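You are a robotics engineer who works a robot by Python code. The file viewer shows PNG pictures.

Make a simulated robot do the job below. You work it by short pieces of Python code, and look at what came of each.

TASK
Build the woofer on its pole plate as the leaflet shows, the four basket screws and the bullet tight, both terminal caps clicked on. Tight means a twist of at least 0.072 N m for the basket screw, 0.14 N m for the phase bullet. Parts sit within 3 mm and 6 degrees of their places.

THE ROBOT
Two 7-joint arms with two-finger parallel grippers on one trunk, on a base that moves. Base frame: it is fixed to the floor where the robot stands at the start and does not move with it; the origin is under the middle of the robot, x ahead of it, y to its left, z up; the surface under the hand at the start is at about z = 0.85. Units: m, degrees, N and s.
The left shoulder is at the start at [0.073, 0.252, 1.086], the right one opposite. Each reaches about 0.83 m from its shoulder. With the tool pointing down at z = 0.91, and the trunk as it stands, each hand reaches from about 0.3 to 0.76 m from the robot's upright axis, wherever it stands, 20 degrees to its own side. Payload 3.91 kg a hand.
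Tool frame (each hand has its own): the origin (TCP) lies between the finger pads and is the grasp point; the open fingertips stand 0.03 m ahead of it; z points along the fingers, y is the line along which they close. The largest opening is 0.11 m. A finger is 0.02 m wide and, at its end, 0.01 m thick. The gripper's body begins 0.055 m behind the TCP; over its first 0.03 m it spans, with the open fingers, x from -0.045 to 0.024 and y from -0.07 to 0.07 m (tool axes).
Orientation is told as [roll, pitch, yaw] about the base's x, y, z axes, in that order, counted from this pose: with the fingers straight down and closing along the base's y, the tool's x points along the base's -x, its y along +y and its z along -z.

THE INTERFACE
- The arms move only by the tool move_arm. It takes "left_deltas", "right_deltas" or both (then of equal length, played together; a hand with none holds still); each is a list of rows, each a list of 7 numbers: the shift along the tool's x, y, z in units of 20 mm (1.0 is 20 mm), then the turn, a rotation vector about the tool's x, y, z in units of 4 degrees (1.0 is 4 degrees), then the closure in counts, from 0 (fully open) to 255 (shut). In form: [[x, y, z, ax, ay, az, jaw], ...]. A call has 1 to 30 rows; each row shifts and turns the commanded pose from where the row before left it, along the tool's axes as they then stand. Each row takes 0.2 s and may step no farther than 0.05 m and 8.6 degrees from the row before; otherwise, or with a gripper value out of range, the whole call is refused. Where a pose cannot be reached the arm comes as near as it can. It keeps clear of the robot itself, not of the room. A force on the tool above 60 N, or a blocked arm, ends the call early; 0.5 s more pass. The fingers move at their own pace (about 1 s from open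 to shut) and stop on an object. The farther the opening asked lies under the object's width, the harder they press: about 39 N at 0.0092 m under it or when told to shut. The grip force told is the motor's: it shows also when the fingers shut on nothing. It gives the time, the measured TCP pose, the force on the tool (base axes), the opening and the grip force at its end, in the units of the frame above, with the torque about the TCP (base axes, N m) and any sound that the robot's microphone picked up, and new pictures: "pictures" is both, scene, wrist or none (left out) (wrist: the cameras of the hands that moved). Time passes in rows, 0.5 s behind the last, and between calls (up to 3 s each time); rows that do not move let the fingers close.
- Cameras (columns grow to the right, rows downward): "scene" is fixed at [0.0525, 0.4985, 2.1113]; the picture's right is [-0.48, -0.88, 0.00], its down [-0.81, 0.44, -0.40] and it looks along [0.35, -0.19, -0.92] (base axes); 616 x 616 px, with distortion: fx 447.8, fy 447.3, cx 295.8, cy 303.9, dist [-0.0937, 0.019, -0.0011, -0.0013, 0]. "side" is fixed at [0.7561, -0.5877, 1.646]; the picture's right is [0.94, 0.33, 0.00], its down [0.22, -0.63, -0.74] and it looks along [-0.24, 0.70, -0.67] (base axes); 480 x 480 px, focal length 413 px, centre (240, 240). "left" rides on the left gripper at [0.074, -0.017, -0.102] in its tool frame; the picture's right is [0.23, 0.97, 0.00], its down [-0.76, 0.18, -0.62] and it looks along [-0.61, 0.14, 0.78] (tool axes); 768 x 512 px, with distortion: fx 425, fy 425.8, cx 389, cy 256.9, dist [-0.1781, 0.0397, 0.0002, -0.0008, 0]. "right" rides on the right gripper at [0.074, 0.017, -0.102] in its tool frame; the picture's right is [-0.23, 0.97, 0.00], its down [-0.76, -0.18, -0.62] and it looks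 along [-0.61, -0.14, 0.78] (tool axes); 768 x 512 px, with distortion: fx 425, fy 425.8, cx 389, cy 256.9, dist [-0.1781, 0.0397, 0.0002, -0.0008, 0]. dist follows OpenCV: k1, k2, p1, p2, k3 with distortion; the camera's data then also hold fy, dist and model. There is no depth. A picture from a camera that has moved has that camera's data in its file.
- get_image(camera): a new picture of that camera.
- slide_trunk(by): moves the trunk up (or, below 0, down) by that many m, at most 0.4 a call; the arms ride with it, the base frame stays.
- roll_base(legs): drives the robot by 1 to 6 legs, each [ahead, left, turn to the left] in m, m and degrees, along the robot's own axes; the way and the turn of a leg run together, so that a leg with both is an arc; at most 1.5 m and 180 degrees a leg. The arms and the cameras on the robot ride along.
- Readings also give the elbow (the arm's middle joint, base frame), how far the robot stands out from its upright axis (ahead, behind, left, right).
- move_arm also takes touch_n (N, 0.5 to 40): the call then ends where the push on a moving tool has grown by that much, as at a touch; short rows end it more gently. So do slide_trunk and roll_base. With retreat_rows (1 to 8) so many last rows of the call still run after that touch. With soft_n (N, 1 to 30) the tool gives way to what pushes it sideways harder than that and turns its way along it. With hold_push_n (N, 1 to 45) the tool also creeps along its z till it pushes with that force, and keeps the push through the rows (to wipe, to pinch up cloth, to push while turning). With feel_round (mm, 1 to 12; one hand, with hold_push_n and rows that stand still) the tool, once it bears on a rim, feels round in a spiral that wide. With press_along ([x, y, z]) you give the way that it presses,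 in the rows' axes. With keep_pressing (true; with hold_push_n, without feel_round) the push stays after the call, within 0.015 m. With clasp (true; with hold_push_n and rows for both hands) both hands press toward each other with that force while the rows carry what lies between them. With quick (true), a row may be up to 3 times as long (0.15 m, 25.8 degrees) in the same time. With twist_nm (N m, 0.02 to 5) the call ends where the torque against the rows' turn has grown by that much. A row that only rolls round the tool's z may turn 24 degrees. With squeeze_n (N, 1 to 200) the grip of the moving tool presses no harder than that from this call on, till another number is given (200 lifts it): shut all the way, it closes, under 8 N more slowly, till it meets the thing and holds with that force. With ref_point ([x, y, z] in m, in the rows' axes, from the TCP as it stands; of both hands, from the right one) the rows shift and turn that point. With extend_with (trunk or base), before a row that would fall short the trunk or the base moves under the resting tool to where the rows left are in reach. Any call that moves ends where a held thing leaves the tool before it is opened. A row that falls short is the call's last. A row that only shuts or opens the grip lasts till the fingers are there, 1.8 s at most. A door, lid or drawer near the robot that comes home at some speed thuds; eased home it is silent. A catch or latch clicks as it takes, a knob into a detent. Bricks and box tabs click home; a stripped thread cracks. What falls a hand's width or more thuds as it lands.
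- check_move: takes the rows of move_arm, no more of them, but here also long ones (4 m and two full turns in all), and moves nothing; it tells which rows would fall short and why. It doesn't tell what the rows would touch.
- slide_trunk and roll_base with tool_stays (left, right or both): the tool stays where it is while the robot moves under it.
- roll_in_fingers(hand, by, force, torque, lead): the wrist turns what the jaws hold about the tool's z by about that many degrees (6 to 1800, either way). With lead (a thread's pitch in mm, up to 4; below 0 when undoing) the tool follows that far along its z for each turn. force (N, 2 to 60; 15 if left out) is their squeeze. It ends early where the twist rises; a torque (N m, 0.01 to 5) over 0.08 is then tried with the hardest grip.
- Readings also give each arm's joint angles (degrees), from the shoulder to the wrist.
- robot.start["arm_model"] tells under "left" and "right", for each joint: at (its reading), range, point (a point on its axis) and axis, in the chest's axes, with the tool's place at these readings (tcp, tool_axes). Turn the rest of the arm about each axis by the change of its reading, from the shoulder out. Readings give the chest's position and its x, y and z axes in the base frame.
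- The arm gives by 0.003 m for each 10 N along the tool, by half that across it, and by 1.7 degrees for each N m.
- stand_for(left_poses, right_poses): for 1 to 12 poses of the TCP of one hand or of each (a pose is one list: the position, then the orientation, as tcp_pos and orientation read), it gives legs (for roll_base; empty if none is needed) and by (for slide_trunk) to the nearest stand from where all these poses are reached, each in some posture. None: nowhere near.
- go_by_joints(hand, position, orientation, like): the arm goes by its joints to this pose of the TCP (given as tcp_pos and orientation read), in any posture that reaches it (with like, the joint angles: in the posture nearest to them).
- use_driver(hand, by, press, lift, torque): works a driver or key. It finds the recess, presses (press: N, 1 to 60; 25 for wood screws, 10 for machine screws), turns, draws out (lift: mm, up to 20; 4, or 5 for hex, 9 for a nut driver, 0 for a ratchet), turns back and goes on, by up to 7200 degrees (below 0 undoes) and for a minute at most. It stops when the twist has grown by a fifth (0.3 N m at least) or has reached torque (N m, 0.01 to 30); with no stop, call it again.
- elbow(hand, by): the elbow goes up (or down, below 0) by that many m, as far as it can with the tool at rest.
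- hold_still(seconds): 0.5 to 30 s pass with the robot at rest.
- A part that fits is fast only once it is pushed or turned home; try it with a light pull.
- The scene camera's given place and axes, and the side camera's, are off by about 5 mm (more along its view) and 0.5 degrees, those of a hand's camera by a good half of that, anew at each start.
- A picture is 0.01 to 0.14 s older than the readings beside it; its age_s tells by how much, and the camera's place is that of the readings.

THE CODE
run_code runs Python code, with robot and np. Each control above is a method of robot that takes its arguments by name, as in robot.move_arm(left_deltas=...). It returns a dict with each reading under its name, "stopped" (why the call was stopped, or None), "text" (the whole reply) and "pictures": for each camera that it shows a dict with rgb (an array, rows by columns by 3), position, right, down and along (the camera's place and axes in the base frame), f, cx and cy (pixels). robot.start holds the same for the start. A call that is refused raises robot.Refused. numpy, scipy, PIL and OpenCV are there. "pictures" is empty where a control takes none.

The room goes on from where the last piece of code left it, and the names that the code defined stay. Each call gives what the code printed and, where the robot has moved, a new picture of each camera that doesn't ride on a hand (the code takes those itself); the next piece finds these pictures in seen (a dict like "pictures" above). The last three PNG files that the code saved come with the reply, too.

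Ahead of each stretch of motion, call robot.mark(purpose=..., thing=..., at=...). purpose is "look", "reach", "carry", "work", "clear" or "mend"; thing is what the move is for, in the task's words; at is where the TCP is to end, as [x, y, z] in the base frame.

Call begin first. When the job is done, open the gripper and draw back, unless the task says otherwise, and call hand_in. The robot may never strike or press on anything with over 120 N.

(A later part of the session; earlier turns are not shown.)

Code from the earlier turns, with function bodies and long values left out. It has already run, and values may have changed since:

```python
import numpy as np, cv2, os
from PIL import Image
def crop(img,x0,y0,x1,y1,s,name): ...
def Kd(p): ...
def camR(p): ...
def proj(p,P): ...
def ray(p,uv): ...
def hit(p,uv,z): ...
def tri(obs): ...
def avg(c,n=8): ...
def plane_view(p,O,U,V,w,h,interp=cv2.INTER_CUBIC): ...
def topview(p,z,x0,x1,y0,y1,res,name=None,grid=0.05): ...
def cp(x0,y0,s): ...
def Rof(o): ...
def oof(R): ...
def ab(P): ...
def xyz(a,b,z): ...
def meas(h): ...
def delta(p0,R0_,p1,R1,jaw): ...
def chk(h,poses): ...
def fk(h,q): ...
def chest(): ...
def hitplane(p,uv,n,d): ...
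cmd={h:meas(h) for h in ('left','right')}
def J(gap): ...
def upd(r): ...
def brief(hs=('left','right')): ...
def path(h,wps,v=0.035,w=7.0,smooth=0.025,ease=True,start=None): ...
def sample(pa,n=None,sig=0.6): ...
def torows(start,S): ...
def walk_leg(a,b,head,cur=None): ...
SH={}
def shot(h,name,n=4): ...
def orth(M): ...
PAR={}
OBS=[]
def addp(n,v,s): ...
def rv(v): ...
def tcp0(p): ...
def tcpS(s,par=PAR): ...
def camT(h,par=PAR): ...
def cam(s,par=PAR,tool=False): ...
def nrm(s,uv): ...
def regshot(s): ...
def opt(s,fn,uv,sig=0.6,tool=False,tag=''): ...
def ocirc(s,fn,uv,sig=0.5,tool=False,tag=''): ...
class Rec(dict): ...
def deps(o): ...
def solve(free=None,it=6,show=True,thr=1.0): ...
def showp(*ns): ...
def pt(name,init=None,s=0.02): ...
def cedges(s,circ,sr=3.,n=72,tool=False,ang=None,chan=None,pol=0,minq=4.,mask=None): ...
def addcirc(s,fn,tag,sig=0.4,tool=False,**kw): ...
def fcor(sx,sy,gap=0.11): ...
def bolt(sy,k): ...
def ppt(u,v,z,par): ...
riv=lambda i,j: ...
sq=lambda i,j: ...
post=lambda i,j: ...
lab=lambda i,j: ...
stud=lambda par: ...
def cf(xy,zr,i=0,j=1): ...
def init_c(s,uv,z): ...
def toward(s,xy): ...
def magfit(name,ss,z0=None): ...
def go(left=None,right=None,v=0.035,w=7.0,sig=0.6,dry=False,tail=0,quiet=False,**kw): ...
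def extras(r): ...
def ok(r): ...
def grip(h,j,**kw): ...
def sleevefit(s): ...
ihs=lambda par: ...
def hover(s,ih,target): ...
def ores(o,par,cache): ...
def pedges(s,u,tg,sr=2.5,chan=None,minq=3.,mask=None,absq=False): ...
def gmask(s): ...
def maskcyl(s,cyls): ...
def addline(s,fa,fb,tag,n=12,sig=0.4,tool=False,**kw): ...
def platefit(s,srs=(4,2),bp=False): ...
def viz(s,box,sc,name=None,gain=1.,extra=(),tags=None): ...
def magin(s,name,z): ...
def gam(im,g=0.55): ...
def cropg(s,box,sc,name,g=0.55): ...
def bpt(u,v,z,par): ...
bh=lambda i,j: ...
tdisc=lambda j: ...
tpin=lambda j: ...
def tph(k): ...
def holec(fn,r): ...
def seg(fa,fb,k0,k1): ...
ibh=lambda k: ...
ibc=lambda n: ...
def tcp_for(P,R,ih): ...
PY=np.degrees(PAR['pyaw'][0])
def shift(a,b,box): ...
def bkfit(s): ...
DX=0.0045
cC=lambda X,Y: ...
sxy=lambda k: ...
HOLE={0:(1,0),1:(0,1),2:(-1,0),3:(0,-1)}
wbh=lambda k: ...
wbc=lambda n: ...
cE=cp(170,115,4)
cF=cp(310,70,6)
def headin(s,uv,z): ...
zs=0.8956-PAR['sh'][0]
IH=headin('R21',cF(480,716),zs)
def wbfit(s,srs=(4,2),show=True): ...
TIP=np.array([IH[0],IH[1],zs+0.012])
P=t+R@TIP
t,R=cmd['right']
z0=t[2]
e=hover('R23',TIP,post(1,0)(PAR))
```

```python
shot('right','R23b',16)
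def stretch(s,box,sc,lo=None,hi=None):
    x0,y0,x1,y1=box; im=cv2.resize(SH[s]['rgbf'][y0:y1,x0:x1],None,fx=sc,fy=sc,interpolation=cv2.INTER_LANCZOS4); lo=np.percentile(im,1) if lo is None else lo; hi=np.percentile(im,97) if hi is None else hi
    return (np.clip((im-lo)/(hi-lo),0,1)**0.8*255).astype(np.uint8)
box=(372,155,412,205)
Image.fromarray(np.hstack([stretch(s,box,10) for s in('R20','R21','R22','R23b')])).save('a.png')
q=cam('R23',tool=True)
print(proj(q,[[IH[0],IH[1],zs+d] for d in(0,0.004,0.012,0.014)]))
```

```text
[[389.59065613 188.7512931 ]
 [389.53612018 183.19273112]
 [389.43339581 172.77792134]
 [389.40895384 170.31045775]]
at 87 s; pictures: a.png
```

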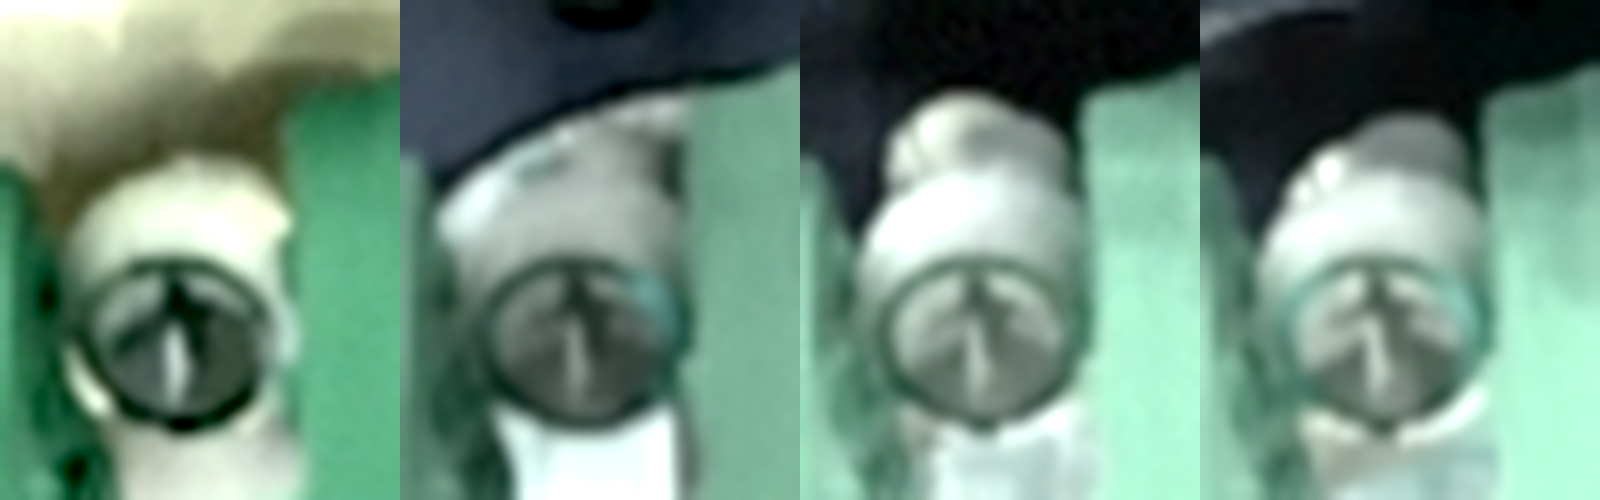

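```python
TIP=hit(cam('R23',tool=True),[392.5,171.3],zs+0.012)[0]; print(np.round(TIP*1000,2))
e=hover('R23',TIP,post(1,0)(PAR))
cmd['right']=tcpS('R23'); t,R=cmd['right']; z0=t[2]
robot.mark(purpose='mend',thing='first basket screw',at=[float(t[0]+e[0]),float(t[1]+e[1]),0.933])
r=go(right=[(t+[0,0,0.0008],R,None,0.001),(t+[*e,0.0008],R,None,0.001),(t+[*e,-0.0075],R,None,0.0012)],sig=0.2,touch_n=3)
shot('right','R24',8); wbfit('R24'); e=hover('R24',TIP,post(1,0)(PAR)); print('sank',z0-tcpS('R24')[0][2])
Image.fromarray(np.hstack([stretch(s,box,10) for s in('R23b','R24')])).save('a.png')
```

```text
[ 4.26  0.89 37.3 ]
part at [0.6756 0.0748 0.8982] needs [-1.41  1.14] tool [-2.0000e-01 -6.0000e-02 -1.5919e+02]
STOPPED: stopped in row 9 (right hand): the force on the tool changed by as much as was asked; the commanded pose now lies on the row's line, as far along as the tool got 
TEXT: ["stopped in row 9 (right hand): the force on the tool changed by as much as was asked; the commanded pose now lies on the row's line, as far along as the tool got"]
right ab [ 0.6549 -0.1565] [0.6693, 0.0734, 0.9323] [-0.2, -0.1, -159.2] F [-0.1, 0.1, 0.1] T [-0.02, 0.01, -0.01] gap 0.0079 grip 23.6 err [0. 0. 0.] q [136.7, 13.5, -104.2, 94.5, -74.7, 78.8, 75.9]
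edge points [13, 0, 9, 10, 1]
part at [0.6743 0.0751 0.8947] needs [-0.07  0.82] tool [-2.2000e-01 -6.0000e-02 -1.5916e+02]
sank 0.0034827153028335056
at 89 s; pictures: scene, side, a.png
```

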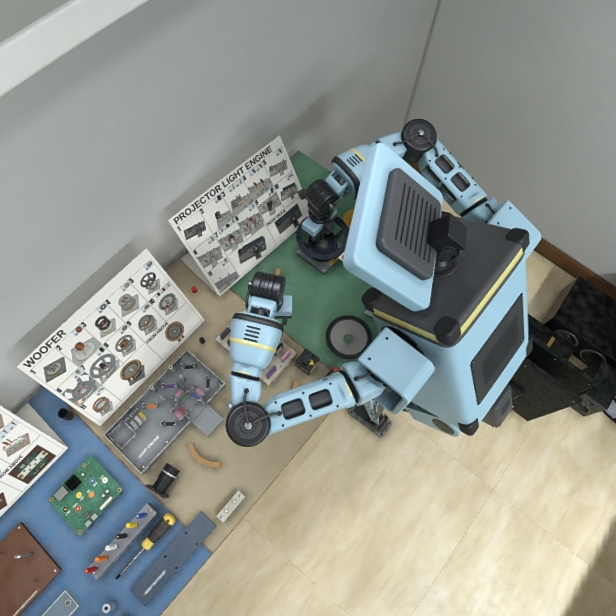

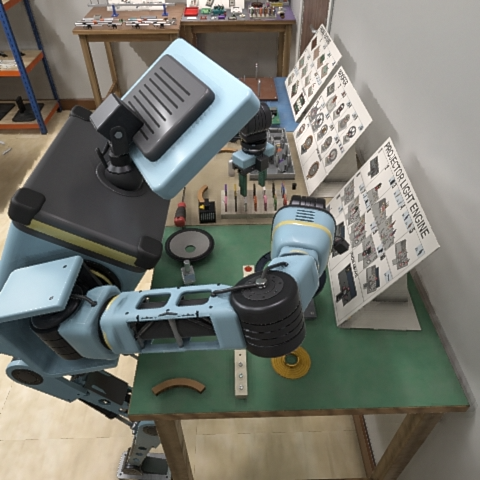

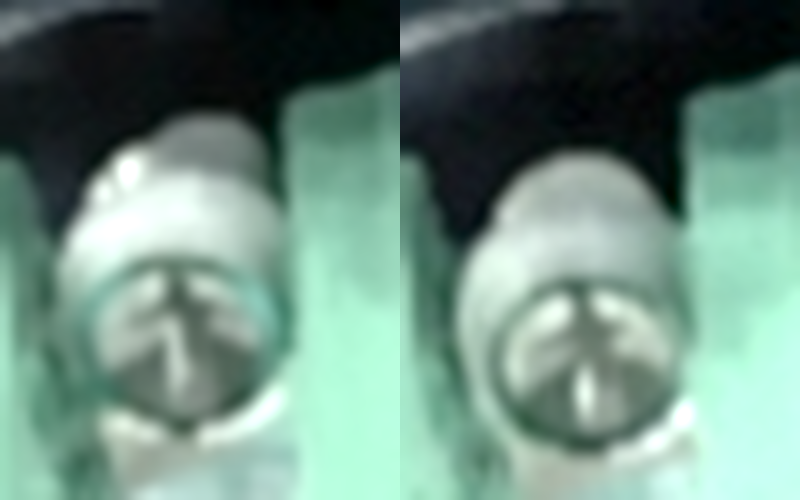

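```python
cmd['right']=tcpS('R24'); t,R=cmd['right']
robot.mark(purpose='clear',thing='first basket screw',at=[float(t[0]),float(t[1]),1.0])
r=grip('right',J(0.0135)); shot('right','R25',8)
R2_=Rof([0,0,PY-90]); S=PAR['s2'].copy(); T=tcp_for([S[0],S[1],0],R2_,[DX,0,0])
robot.mark(purpose='reach',thing='second basket screw',at=[float(T[0]),float(T[1]),0.896])
r=go(right=[(t+[0,0,0.02],R,None,0.008)],sig=0.4,quiet=True); shot('right','R26',8)
Image.fromarray(np.hstack([stretch('R25',(360,140,430,210),8),stretch('R26',(360,100,430,170),8)])).save('a.png')
W=[([t[0],t[1],1.0],None,None,0.03),(xyz(0.56,-0.29,0.998),[0,0,PY-130],J(0.018)),(T+[0,0,0.96],R2_),(T+[0,0,0.9075],None,None,0.015)]
go(right=W,dry=True)
```

```text
right ab [ 0.6561 -0.1544] [0.6697, 0.0758, 0.9334] [-0.2, -0.1, -159.2] F [-0.6, -0.4, 1.0] T [-0.02, 0.0, 0.0] gap 0.0132 grip 0.1 err [-0.4  1.5  1.3] q [136.6, 13.4, -104.2, 94.2, -74.7, 78.8, 75.8]
21 rows: every row is in reach
at 90 s; pictures: scene, side, a.png
```

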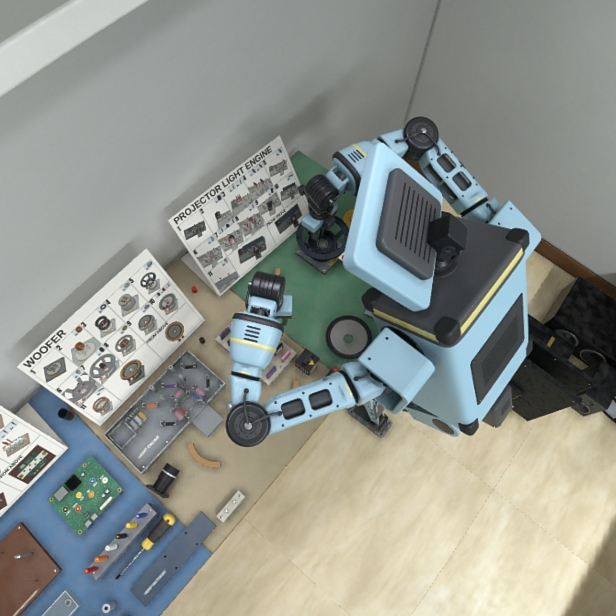

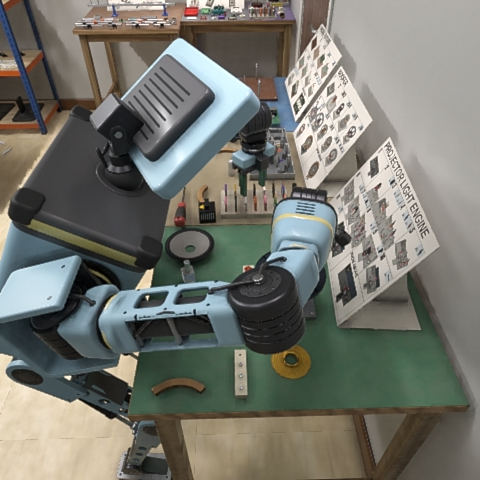

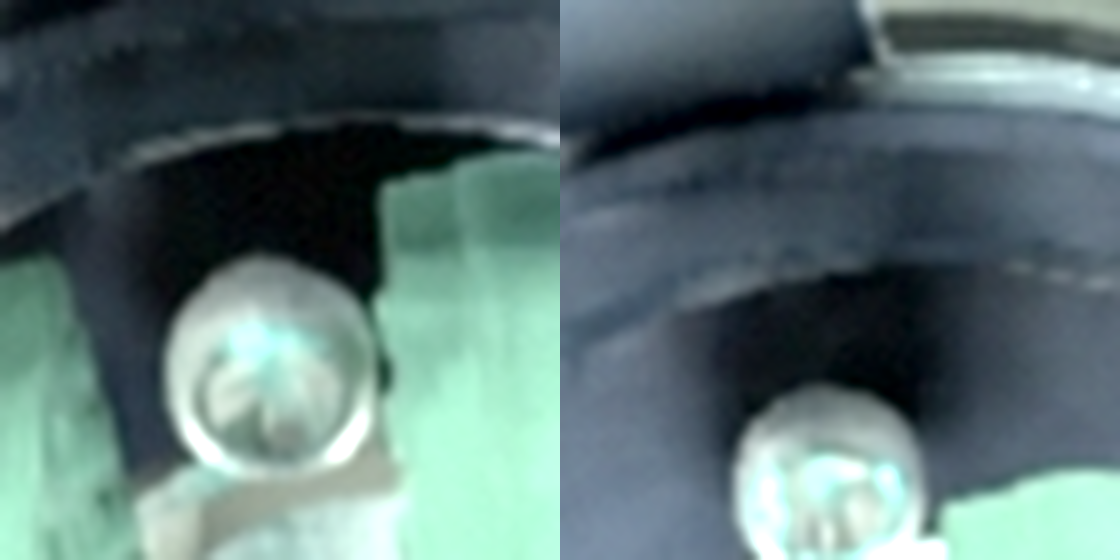

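```python
for s in('R25','R26'): wbfit(s,show=False)
X,er=tri([(cam('R25'),cp(360,140,8)(270,403)),(cam('R26'),cp(360,100,8)(832-560,512))]); print(np.round(X,4),er,'post',np.round(post(1,0)(PAR),4))
for z in(0.907,0.908): print(np.round((hit(cam('R25'),cp(360,140,8)(270,403),z)[0]-post(1,0)(PAR))*1000,1),np.round((hit(cam('R26'),cp(360,100,8)(832-560,512),z)[0]-post(1,0)(PAR))*1000,1))
r=go(right=W)
def headfit(s,k,show=True):
    regshot(s); q=cam(s)
    for sr in(4,2):
        for kk in k:
            a=toward(s,PAR[kk]); addcirc(s,lambda par,kk=kk:(par[kk][0],par[kk][1],par['sh'][0],par['sh'][1]),kk+'c',sr=sr,n=16,ang=(a+70,a+290),sig=0.3)
        solve(free=['shot_'+s],it=3,show=show and sr==2)
shot('right','R27',6); regshot('R27')
Image.fromarray(gam(viz('R27',(330,60,460,230),6,extra=[(*PAR[k][:2],PAR['sh'][0],0.0038) for k in('s2','s3')]),0.8)).save('a.png')
```

```text
[0.6741 0.0757 0.9074] [array([0.3, 0. ]), array([-0.3, -0. ])] post [0.6742 0.0759 0.8964]
[-0.4 -0.1 10.6] [-0.3 -0.3 10.6]
[ 0.2 -0.  11.6] [ 0.2 -0.3 11.6]
right ab [ 0.5204 -0.3497] [0.6078, -0.1538, 0.9079] [0.1, 0.1, -69.1] F [-0.5, 0.4, 0.8] T [0.02, 0.02, 0.01] gap 0.0172 grip 0.1 err [-0.4  0.1  0.4] q [129.7, 55.0, -98.6, 138.7, -87.3, 85.4, -8.5]
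at 95 s; pictures: scene, side, a.png
```

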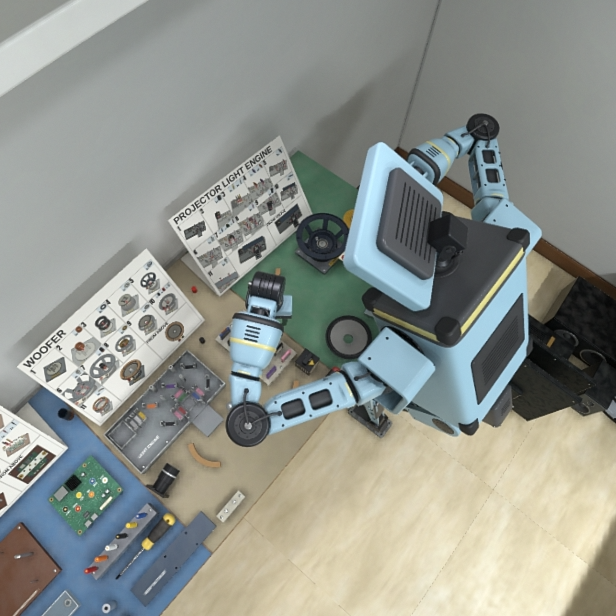

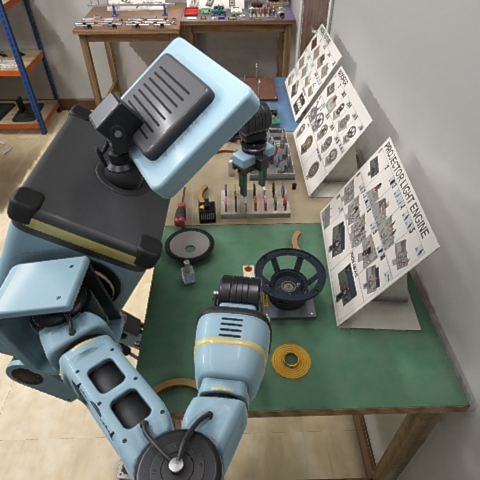

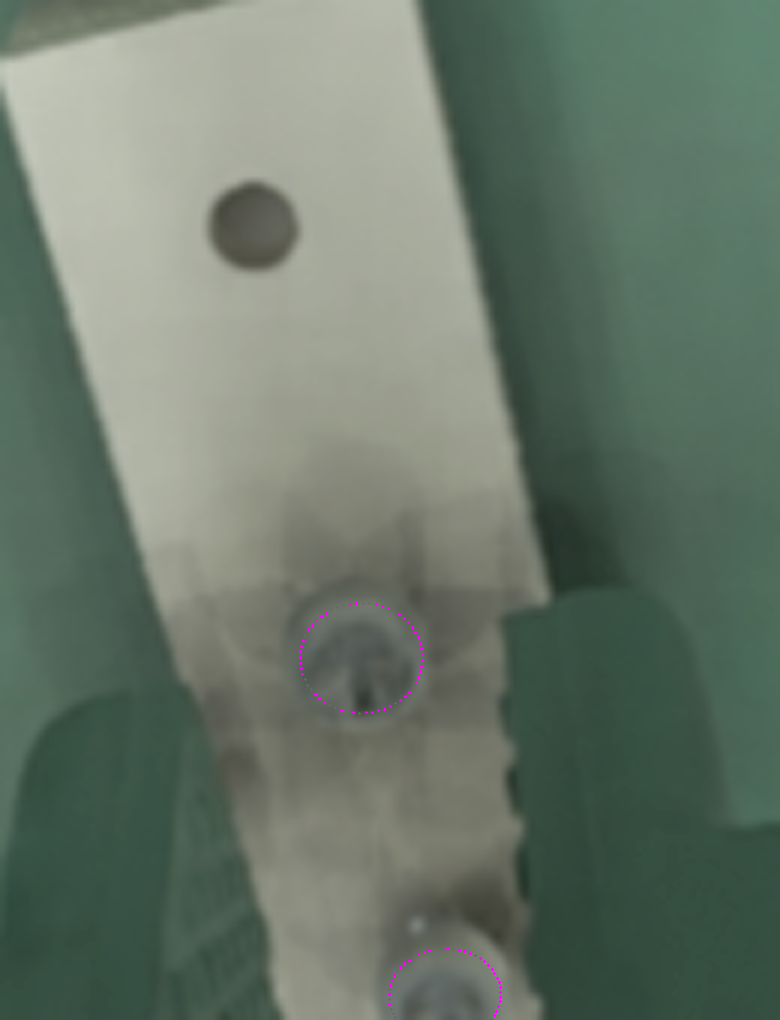

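```python
def head_tool(s,uv,ztop):
    t,R=tcpS(s); return hit(cam(s,tool=True),uv,t[2]-ztop)[0]
Hd=head_tool('R27',cp(330,60,6)(361,666),PAR['sh'][0]); print(np.round(Hd*1000,2))
cmd['right']=tcpS('R27'); t,R=cmd['right']; d=R@[Hd[0]-DX,Hd[1]+0.0001,0]
r=go(right=[([t[0]+d[0],t[1]+d[1],0.8958],R,None,0.005)],sig=0.3)
shot('right','R28',6)
def showtool(s,pts,box=(360,150,420,210),sc=12):
    x0,y0,x1,y1=box; im=stretch(s,box,sc).copy(); q=cam(s,tool=True); th=np.linspace(0,6.283,24,endpoint=False)
    for x,y,z,r_ in pts:
        for u in proj(q,np.c_[x+r_*np.cos(th),y+r_*np.sin(th),np.full(24,z)]): cv2.circle(im,(int((u[0]-x0+.5)*sc),int((u[1]-y0+.5)*sc)),1,(255,0,0),-1)
        u=proj(q,[x,y,z])[0]; cv2.circle(im,(int((u[0]-x0+.5)*sc),int((u[1]-y0+.5)*sc)),2,(255,0,0),-1)
    return im
Image.fromarray(showtool('R28',[(DX,0,0.0252,0.0044)])).save('a.png')
```

```text
[ 4.21 -0.16 38.45]
right ab [ 0.5205 -0.3491] [0.6077, -0.1532, 0.8958] [0.2, 0.1, -69.1] F [-0.2, -0.6, 0.9] T [-0.01, 0.0, 0.02] gap 0.0172 grip 0.1 err [-0.8  1.3  0. ] q [127.9, 54.9, -99.5, 138.6, -89.7, 84.5, -8.2]
at 96 s; pictures: scene, side, a.png
```

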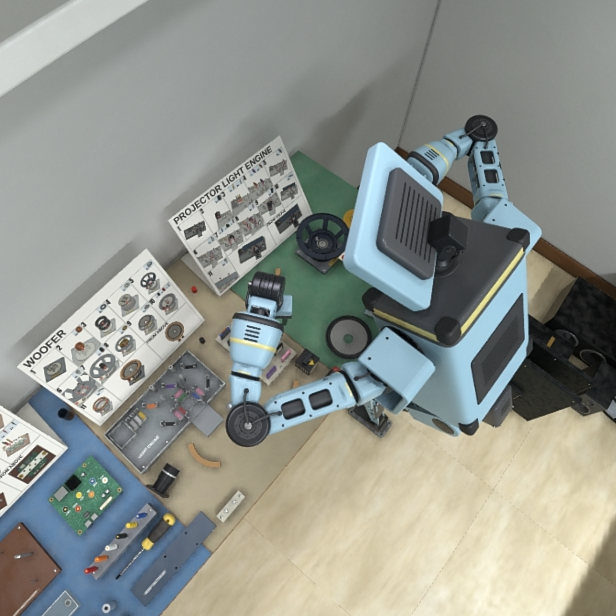

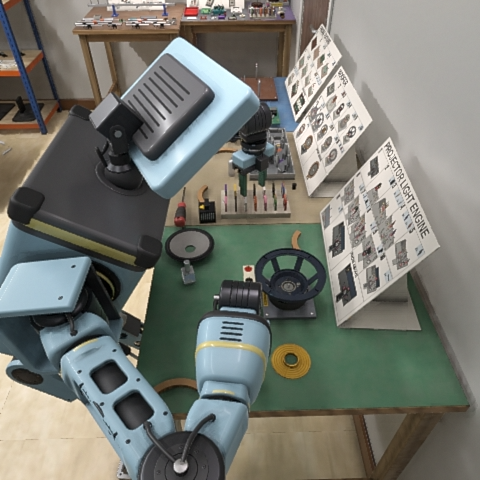

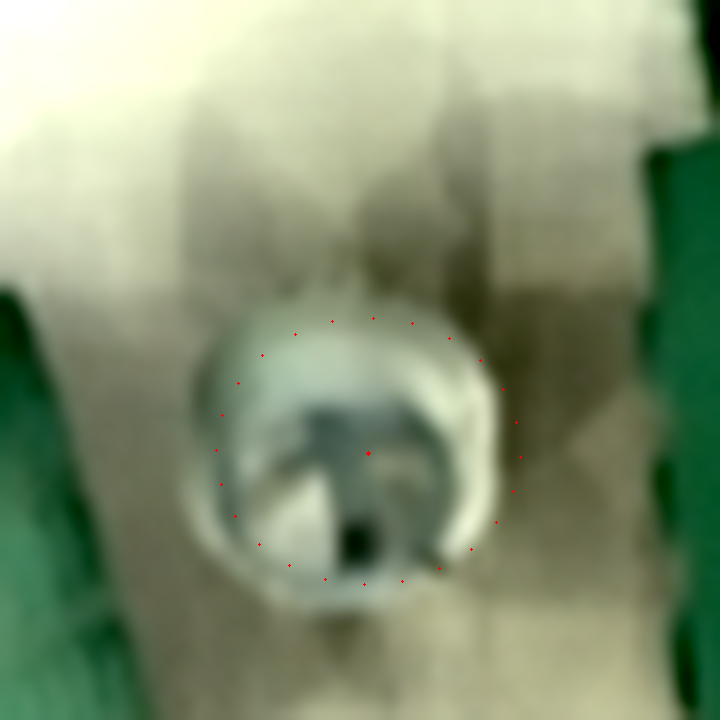

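```python
q=cam('R21',tool=True); Fc=hit(q,[cF(386,604),cF(544,565)],0.0298); print(np.round(Fc*1000,2),Fc[:,1].mean()*1000); Y0=Fc[:,1].mean()
Hd=hit(cam('R28',tool=True),cp(360,150,12)(342,485),0.0252)[0]; print(np.round(Hd*1000,2))
cmd['right']=tcpS('R28'); t,R=cmd['right']; d=R@[0,Hd[1]-Y0,0]
r=go(right=[(t+d,R,None,0.002)],sig=0.15,quiet=True)
r=grip('right',255,squeeze_n=25); t,R=cmd['right']
H=post(0,1)(PAR); T2=tcp_for([H[0],H[1],0],R2_,[DX,0,0])
robot.mark(purpose='carry',thing='second basket screw',at=[float(T2[0]),float(T2[1]),0.933])
r=go(right=[(t+[0,0,0.014],R,None,0.007),(t+[0,0,0.03],R,None,0.012)],sig=0.4); shot('right','R29',8)
Image.fromarray(showtool('R29',[(0.0036,Y0,0.0252,0.0044),(0.0036,Y0,0.0372,0.002)])).save('a.png')
```

```text
[[ 9.96 -4.55 29.8 ]
 [10.26  4.98 29.8 ]] 0.21286971311966235
[ 3.64 -0.98 25.2 ]
right ab [ 0.5183 -0.3485] [0.6054, -0.1534, 0.8954] [0.2, 0.1, -69.1] F [0.2, -0.1, 0.5] T [-0.02, 0.01, -0.01] gap 0.0078 grip 27.5 err [-1.7  0.6 -0.3] q [127.9, 54.9, -99.5, 138.9, -89.7, 84.5, -8.0]
right ab [ 0.5193 -0.3505] [0.607, -0.1549, 0.926] [0.1, 0.1, -69.2] F [0.0, -0.1, -0.1] T [-0.02, 0.02, 0.01] gap 0.0078 grip 28.4 err [-0.1 -0.9  0.3] q [132.9, 55.2, -97.9, 138.8, -83.6, 86.2, -8.7]
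at 99 s; pictures: scene, side, a.png
```

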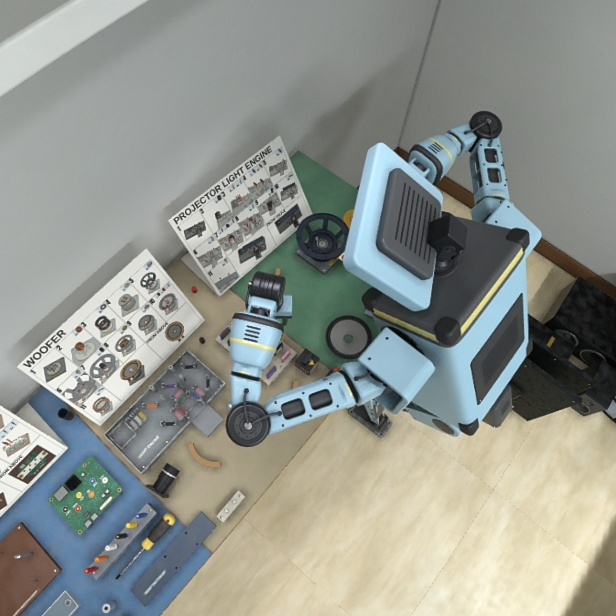

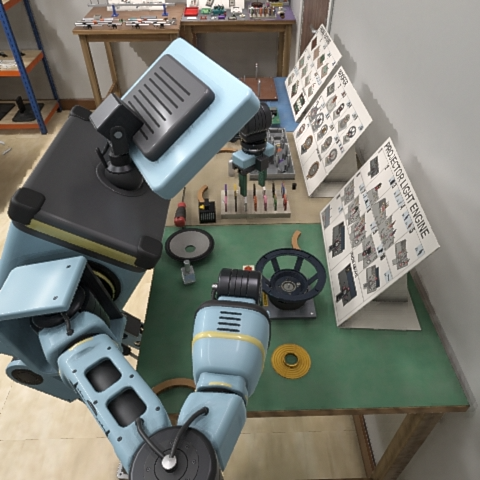

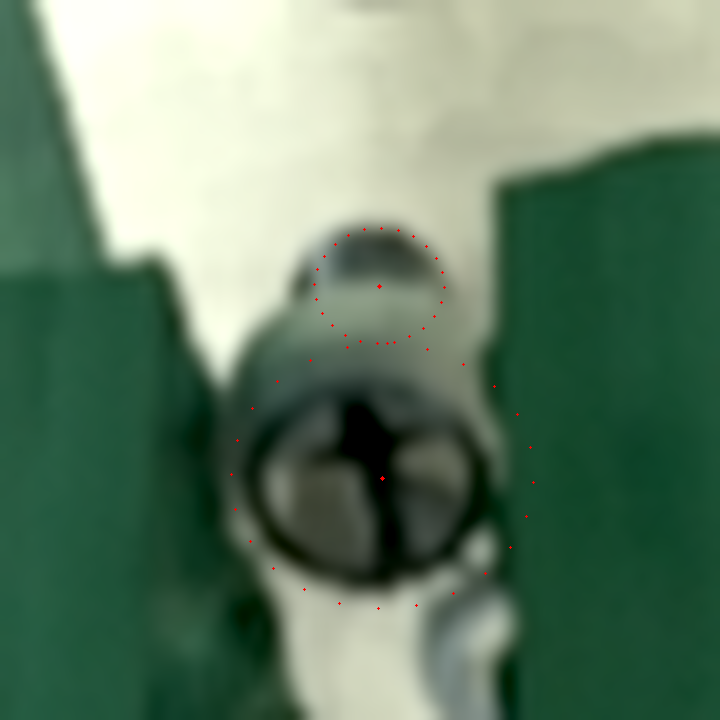

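```python
TIP=hit(cam('R29',tool=True),cp(360,150,12)(370,293),0.0372)[0]; print(np.round(TIP*1000,2))
def carry_screw(k,R,name,via=None):
    H=post(*HOLE[k])(PAR); T2=tcp_for([H[0],H[1],0.9045],R,TIP); t=cmd['right'][0]
    W=[([t[0],t[1],0.975],None,None,0.03),([*(t[:2]*0.7+T2[:2]*0.3),1.003],via),([T2[0],T2[1],1.001],R),([T2[0],T2[1],0.955],None,None,0.02),(T2,None,None,0.008)]
    if go(right=W,dry=True): r=go(right=W,v=0.03)
    shot('right',name,8); wbfit(name,srs=(5,3,2)); return hover(name,TIP,post(*HOLE[k])(PAR))
e=carry_screw(1,R2_,'R30')
Image.fromarray(gam(viz('R30',(250,80,530,290),4,extra=[(*wbh(k)(PAR),0.0027) for k in range(4)]),0.6)).save('a.png')
```

```text
[ 3.42 -0.12 37.2 ]
16 rows: every row is in reach
right ab [ 0.637  -0.1376] [0.6461, 0.0852, 0.9406] [-0.1, -0.4, -69.1] F [0.1, -0.4, 0.5] T [-0.01, -0.02, 0.03] gap 0.0078 grip 27.6 err [ 0.4 -0.9 -1.1] q [132.2, 12.1, -96.6, 95.7, -79.0, 85.1, -9.1]
edge points [15, 2, 9, 9, 1]
part at [0.6457 0.0888 0.903 ] needs [-1.3   0.43] tool [ -0.08  -0.27 -69.11]
at 103 s; pictures: scene, side, a.png
```

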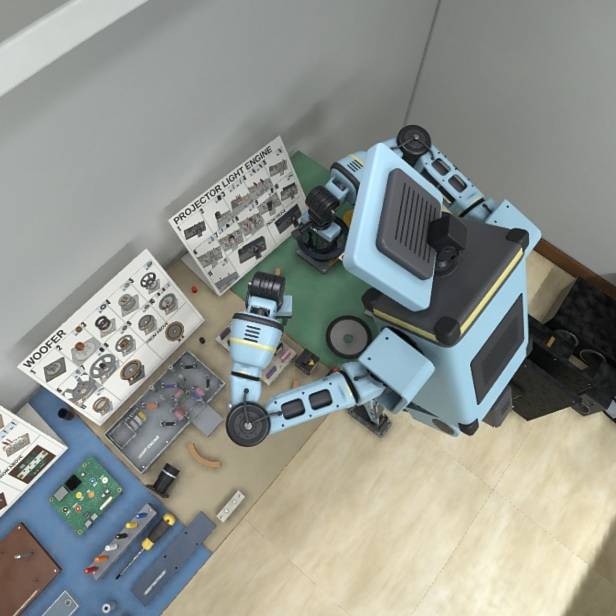

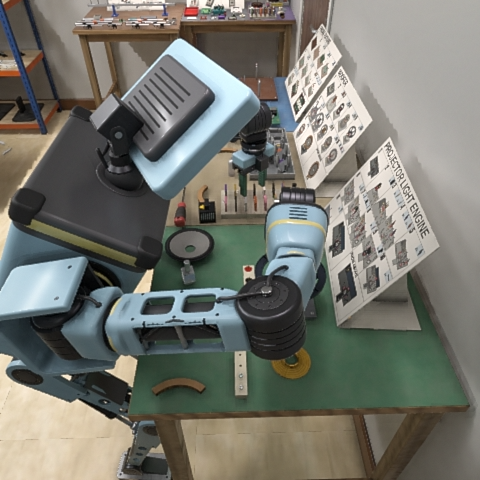

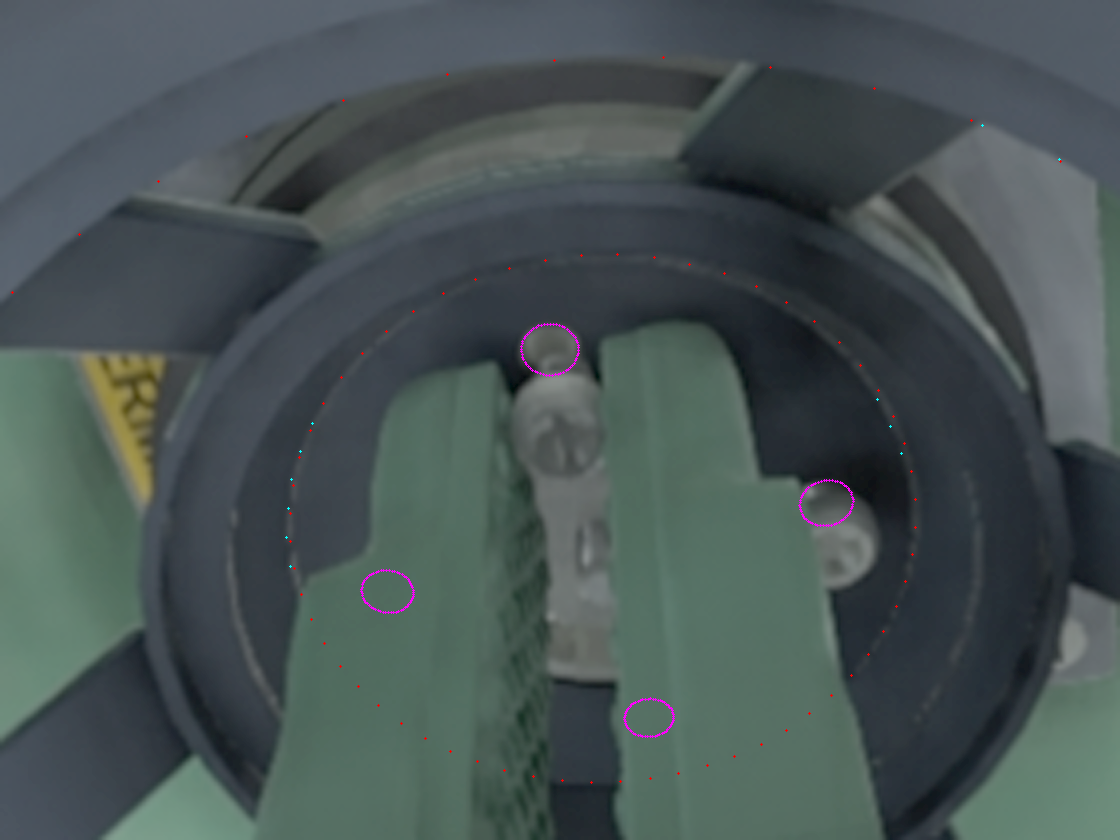

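```python
def insert_screw(k,s,e,names):
    cmd['right']=tcpS(s); t,R=cmd['right']; P=t+R@TIP; H=post(*HOLE[k])(PAR)
    r=go(right=[(t+[*e,-0.001],R,None,0.002),(t+[*e,0.9003-P[2]],R,None,0.002)],sig=0.2,touch_n=3,quiet=True)
    shot('right',names[0],6); wbfit(names[0],show=False); e=hover(names[0],TIP,H)
    cmd['right']=tcpS(names[0]); t,R=cmd['right']; P=t+R@TIP
    r=go(right=[(t+[*e,-0.0003],R,None,0.001),(t+[*e,0.8925-P[2]],R,None,0.0013)],sig=0.2,touch_n=3)
    shot('right',names[1],8); wbfit(names[1],show=False); e=hover(names[1],TIP,H)
    return (tcpS(names[1])[0]+tcpS(names[1])[1]@TIP)[2]
zt=insert_screw(1,'R30',e,('R31','R32')); print('tip z',zt)
Image.fromarray(np.hstack([showtool(s,[(*TIP,0.0023)],sc=8) for s in('R31','R32')])).save('a.png')
```

```text
part at [0.644  0.0896 0.8999] needs [ 0.4  -0.38] tool [-6.00e-02 -2.50e-01 -6.91e+01]
STOPPED: stopped in row 7 (right hand): the force on the tool changed by as much as was asked; the commanded pose now lies on the row's line, as far along as the tool got 
TEXT: ["stopped in row 7 (right hand): the force on the tool changed by as much as was asked; the commanded pose now lies on the row's line, as far along as the tool got"]
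right ab [ 0.6347 -0.1349] [0.643, 0.0869, 0.9333] [-0.1, -0.4, -69.1] F [-0.7, 0.2, 0.4] T [0.01, 0.02, -0.04] gap 0.0078 grip 28.1 err [0. 0. 0.] q [131.5, 12.0, -97.0, 96.2, -79.8, 84.4, -8.6]
part at [0.6435 0.0888 0.8953] needs [0.92 0.51] tool [-6.00e-02 -1.70e-01 -6.91e+01]
tip z 0.8952958059429236
at 106 s; pictures: scene, side, a.png
```

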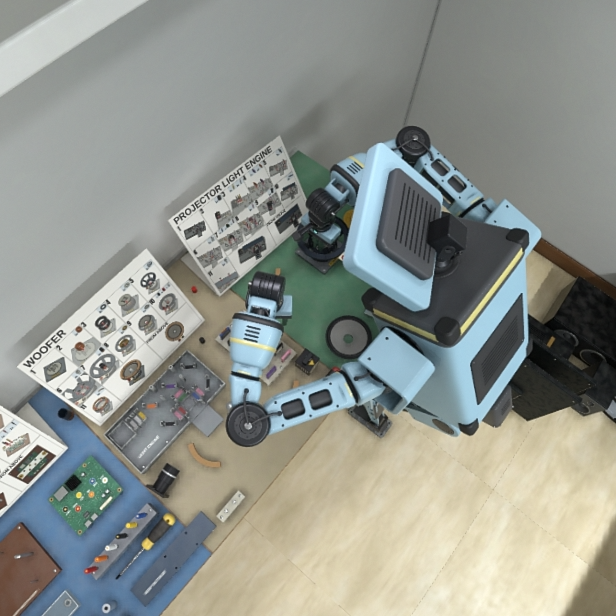

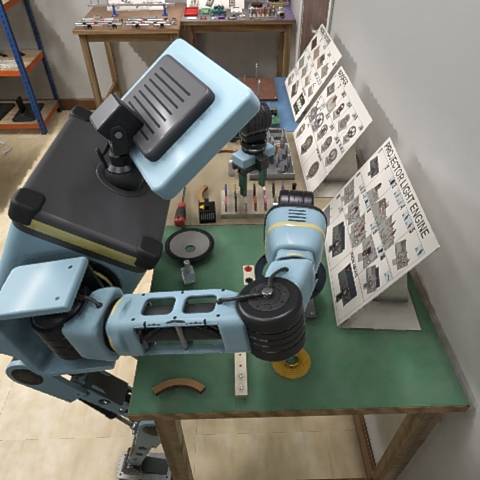

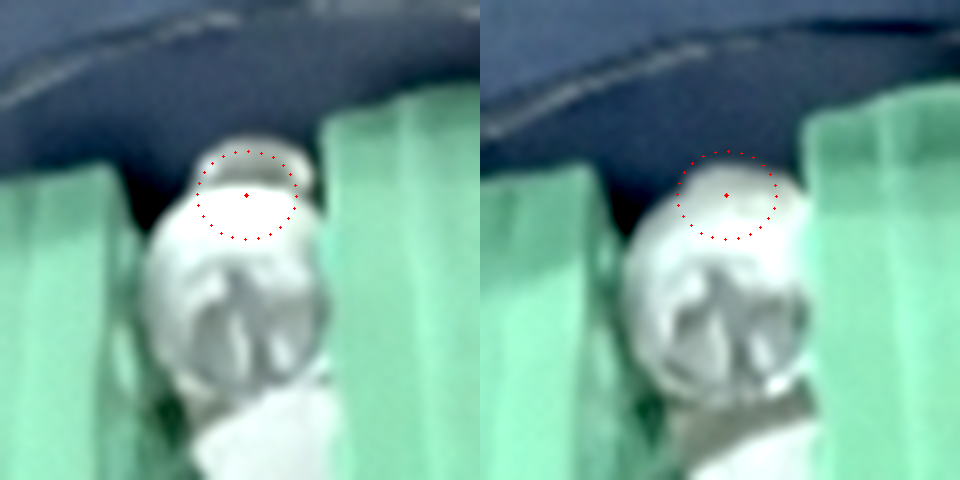

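```python
def leave_and_hover(s,k_next,Rn,dx,names,via=None,thing=''):
    cmd['right']=tcpS(s); t,R=cmd['right']
    robot.mark(purpose='clear',thing='basket screw',at=[float(t[0]),float(t[1]),1.0])
    r=grip('right',J(0.0135)); shot('right',names[0],6)
    S=PAR[k_next].copy(); T=tcp_for([S[0],S[1],0],Rn,[dx,0,0])
    robot.mark(purpose='reach',thing=thing,at=[float(T[0]),float(T[1]),0.896])
    W=[(t+[0,0,0.012],R,None,0.008),([t[0],t[1],1.0],None,None,0.03),([*(t[:2]*0.3+T[:2]*0.7),0.998],via,J(0.018)),(T+[0,0,0.96],Rn),(T+[0,0,0.9075],None,None,0.015)]
    if go(right=W,dry=True): r=go(right=W)
    shot('right',names[1],6); regshot(names[1])
leave_and_hover('R32','s3',R2_,-0.004,('R33','R34'),thing='third basket screw')
t,R=tcpS('R34'); Hp=R.T@([*PAR['s3'][:2],PAR['sh'][0]]-t); print(np.round(Hp*1000,1))
Image.fromarray(np.hstack([showtool('R33',[],sc=10),showtool('R34',[(*Hp,0.0044)],box=(360,160,420,220),sc=10)])).save('a.png')
```

```text
right ab [ 0.6347 -0.1349] [0.643, 0.0869, 0.9333] [-0.1, -0.4, -69.1] F [0.7, 0.5, -0.3] T [-0.02, 0.01, 0.0] gap 0.0141 grip 0.0 err [-1.8  1.2  0.8] q [131.5, 12.0, -97.0, 96.2, -79.8, 84.4, -8.6]
18 rows: every row is in reach
right ab [ 0.5207 -0.3667] [0.6138, -0.1697, 0.9072] [-0.1, -0.3, -69.1] F [0.6, 0.9, -0.7] T [-0.02, 0.01, -0.01] gap 0.0179 grip 0.0 err [-0.4  0.7 -0.3] q [129.0, 58.4, -98.5, 139.0, -87.8, 86.0, -11.5]
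[-4.4 -0.3 36.4]
at 110 s; pictures: scene, side, a.png
```

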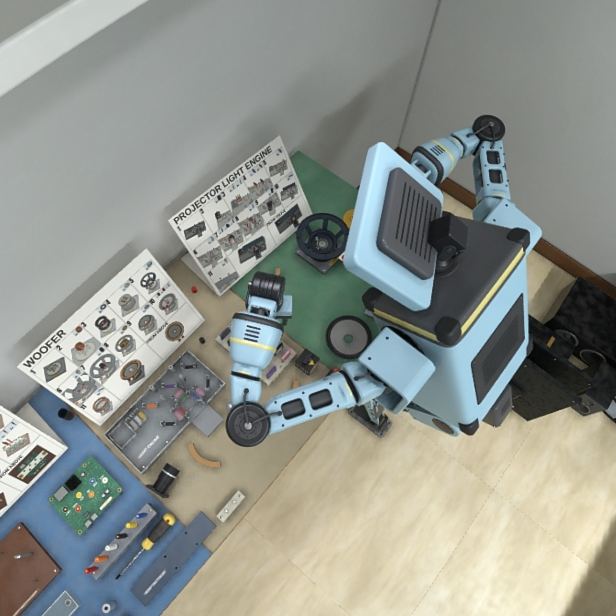

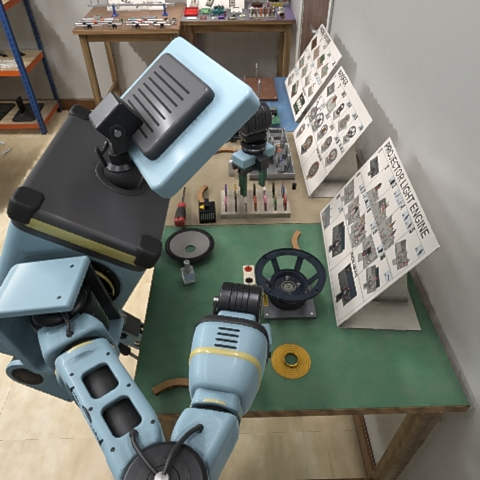

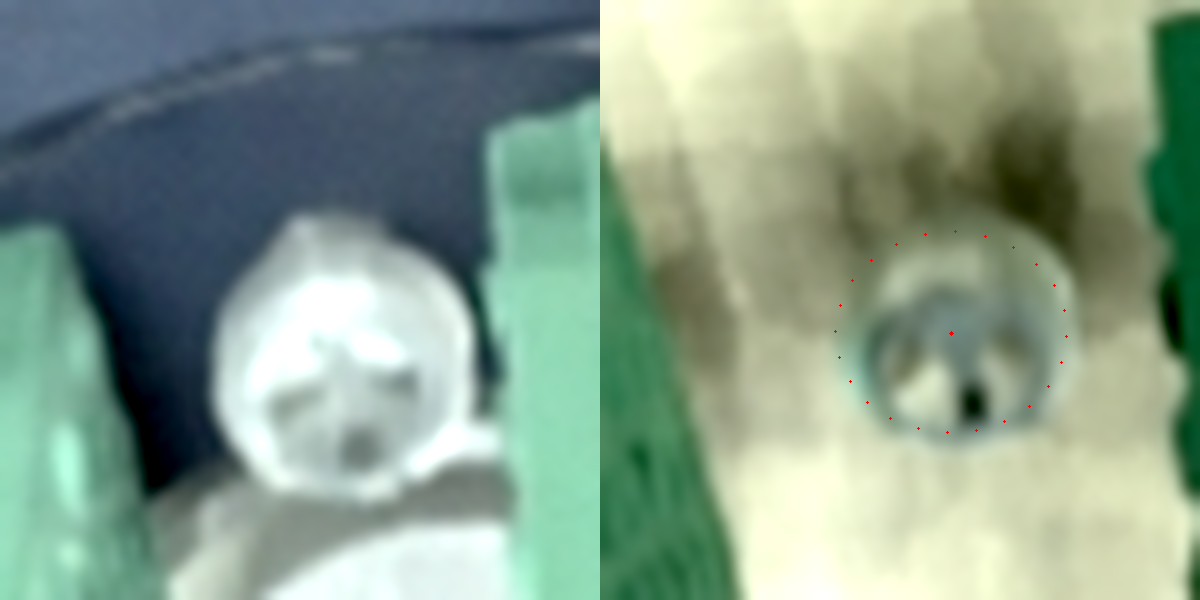

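```python
Hd=head_tool('R34',cp(360,160,10)(360,350),PAR['sh'][0]); print(np.round(Hd*1000,2))
cmd['right']=tcpS('R34'); t,R=cmd['right']; d=R@[Hd[0]+0.004,Hd[1]-0.0003,0]
r=go(right=[([t[0]+d[0],t[1]+d[1],0.8958],R,None,0.005)],sig=0.3)
shot('right','R35',6)
Image.fromarray(showtool('R35',[(-0.004,0,0.0252,0.0044)],box=(365,175,425,235),sc=10)).save('a.png')
```

```text
[-5.2  -0.12 36.42]
right ab [ 0.5199 -0.3681] [0.6136, -0.1713, 0.8968] [-0.1, -0.3, -69.1] F [0.9, -0.8, -0.2] T [-0.01, -0.02, 0.04] gap 0.0179 grip 0.1 err [-0.8 -0.3  1. ] q [127.7, 58.7, -99.2, 139.0, -89.7, 85.3, -11.6]
at 111 s; pictures: scene, side, a.png
```

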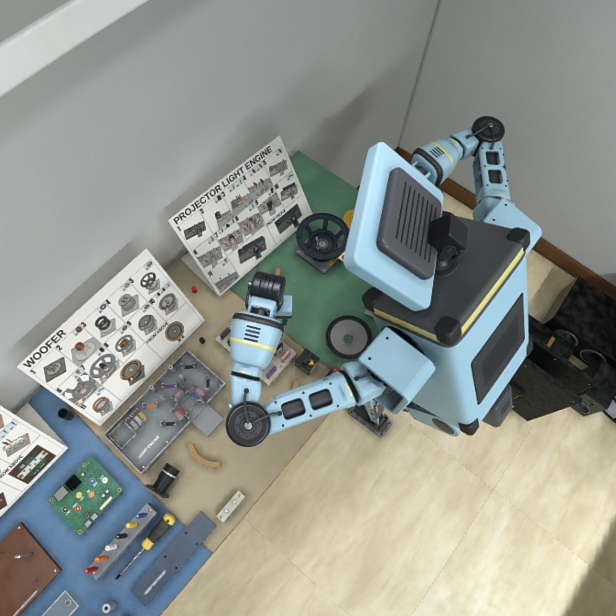

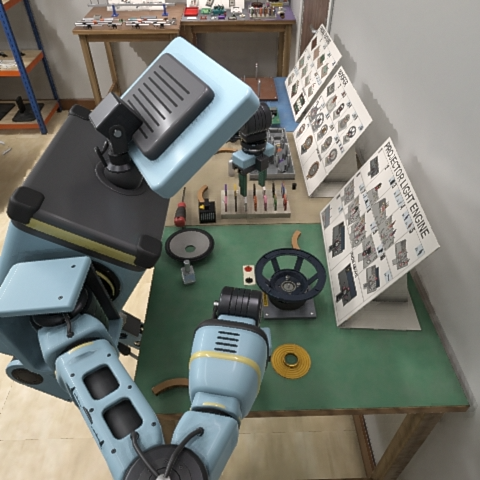

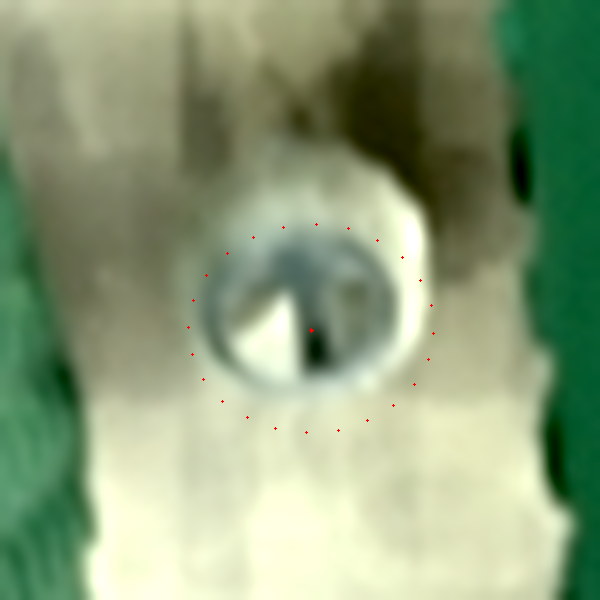

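```python
Hd=head_tool('R35',cp(365,175,10)(305,302),PAR['sh'][0]); print(np.round(Hd*1000,2))
cmd['right']=tcpS('R35'); t,R=cmd['right']; d=R@[Hd[0]+0.004,Hd[1]-0.0,0.0003]
r=go(right=[(t+d,R,None,0.002)],sig=0.15,quiet=True)
r=grip('right',255,squeeze_n=25); t,R=cmd['right']
H=post(0,-1)(PAR); T2=tcp_for([H[0],H[1],0],R2_,[-0.004,0,0])
robot.mark(purpose='carry',thing='third basket screw',at=[float(T2[0]),float(T2[1]),0.933])
r=go(right=[(t+[0,0,0.014],R,None,0.007),(t+[0,0,0.03],R,None,0.012)],sig=0.4); shot('right','R36',8)
Image.fromarray(showtool('R36',[(-0.004,0,0.0252,0.0044),(-0.004,0,0.0372,0.0023)],box=(365,170,425,230),sc=12)).save('a.png')
```

```text
[-3.86 -0.16 26.93]
right ab [ 0.5198 -0.368 ] [0.6134, -0.1713, 0.8946] [0.0, -0.3, -69.1] F [-0.9, -0.2, 0.8] T [0.0, 0.0, 0.03] gap 0.0077 grip 29.5 err [-0.8  0.4 -2.4] q [127.6, 58.7, -99.2, 139.0, -89.8, 85.3, -11.6]
right ab [ 0.5195 -0.3679] [0.6131, -0.1712, 0.9275] [0.0, -0.3, -69.1] F [0.7, -0.2, 0.0] T [-0.02, 0.03, 0.02] gap 0.0077 grip 29.3 err [-1.1  0.5  0.5] q [130.8, 58.9, -95.7, 138.9, -84.0, 88.2, -12.0]
at 114 s; pictures: scene, side, a.png
```

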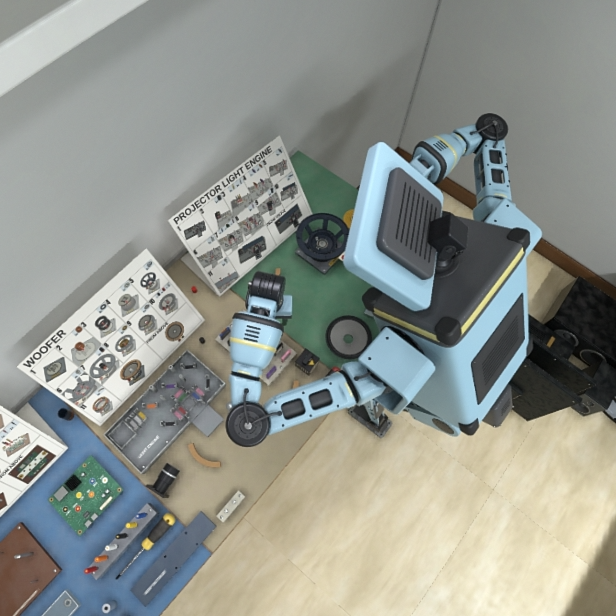

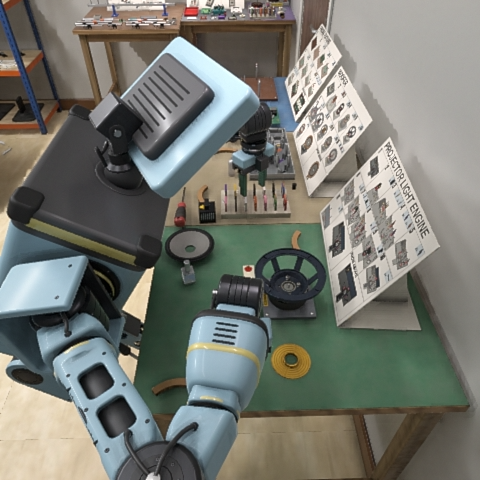

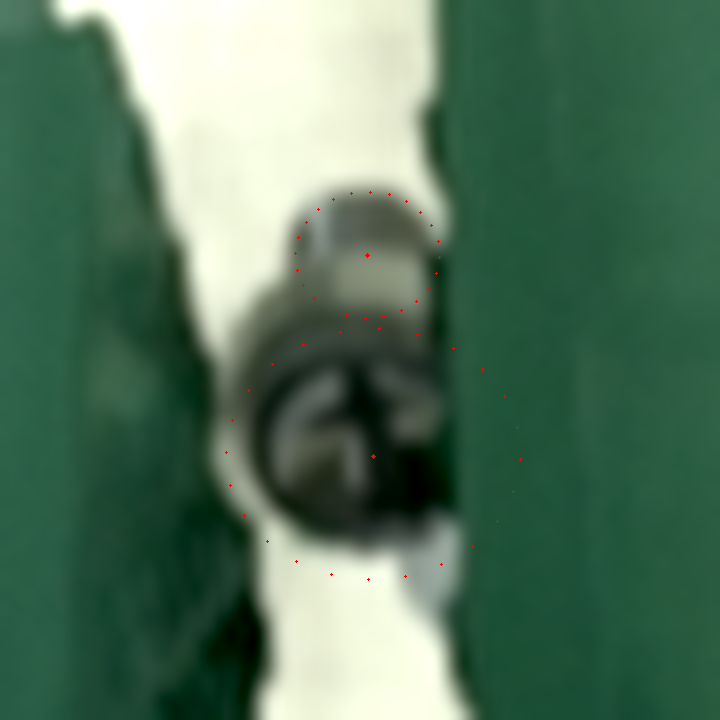

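```python
TIP=hit(cam('R36',tool=True),cp(365,170,12)(364,249),0.0375)[0]; print(np.round(TIP*1000,2))
e=carry_screw(3,R2_,'R37')
Image.fromarray(gam(viz('R37',(230,20,550,260),3.5,extra=[(*wbh(k)(PAR),0.0027) for k in range(4)]+[(*post(*HOLE[k])(PAR)[:2],0.9074,0.0044) for k in(0,1)]),0.6)).save('a.png')
```

```text
[-3.93 -0.08 37.5 ]
15 rows: every row is in reach
right ab [ 0.6378 -0.1753] [0.6596, 0.05, 0.9407] [0.0, -0.3, -69.1] F [-0.2, -0.1, -0.5] T [0.02, 0.0, 0.0] gap 0.0077 grip 29.1 err [ 0.   0.2 -1.3] q [132.2, 18.5, -96.3, 100.7, -79.6, 85.6, -10.5]
  resid R37 wbin 1.07 9
edge points [9, 11, 25, 26, 20]
part at [0.6614 0.0466 0.9034] needs [-0.53 -0.46] tool [-6.00e-02 -2.60e-01 -6.91e+01]
at 117 s; pictures: scene, side, a.png
```

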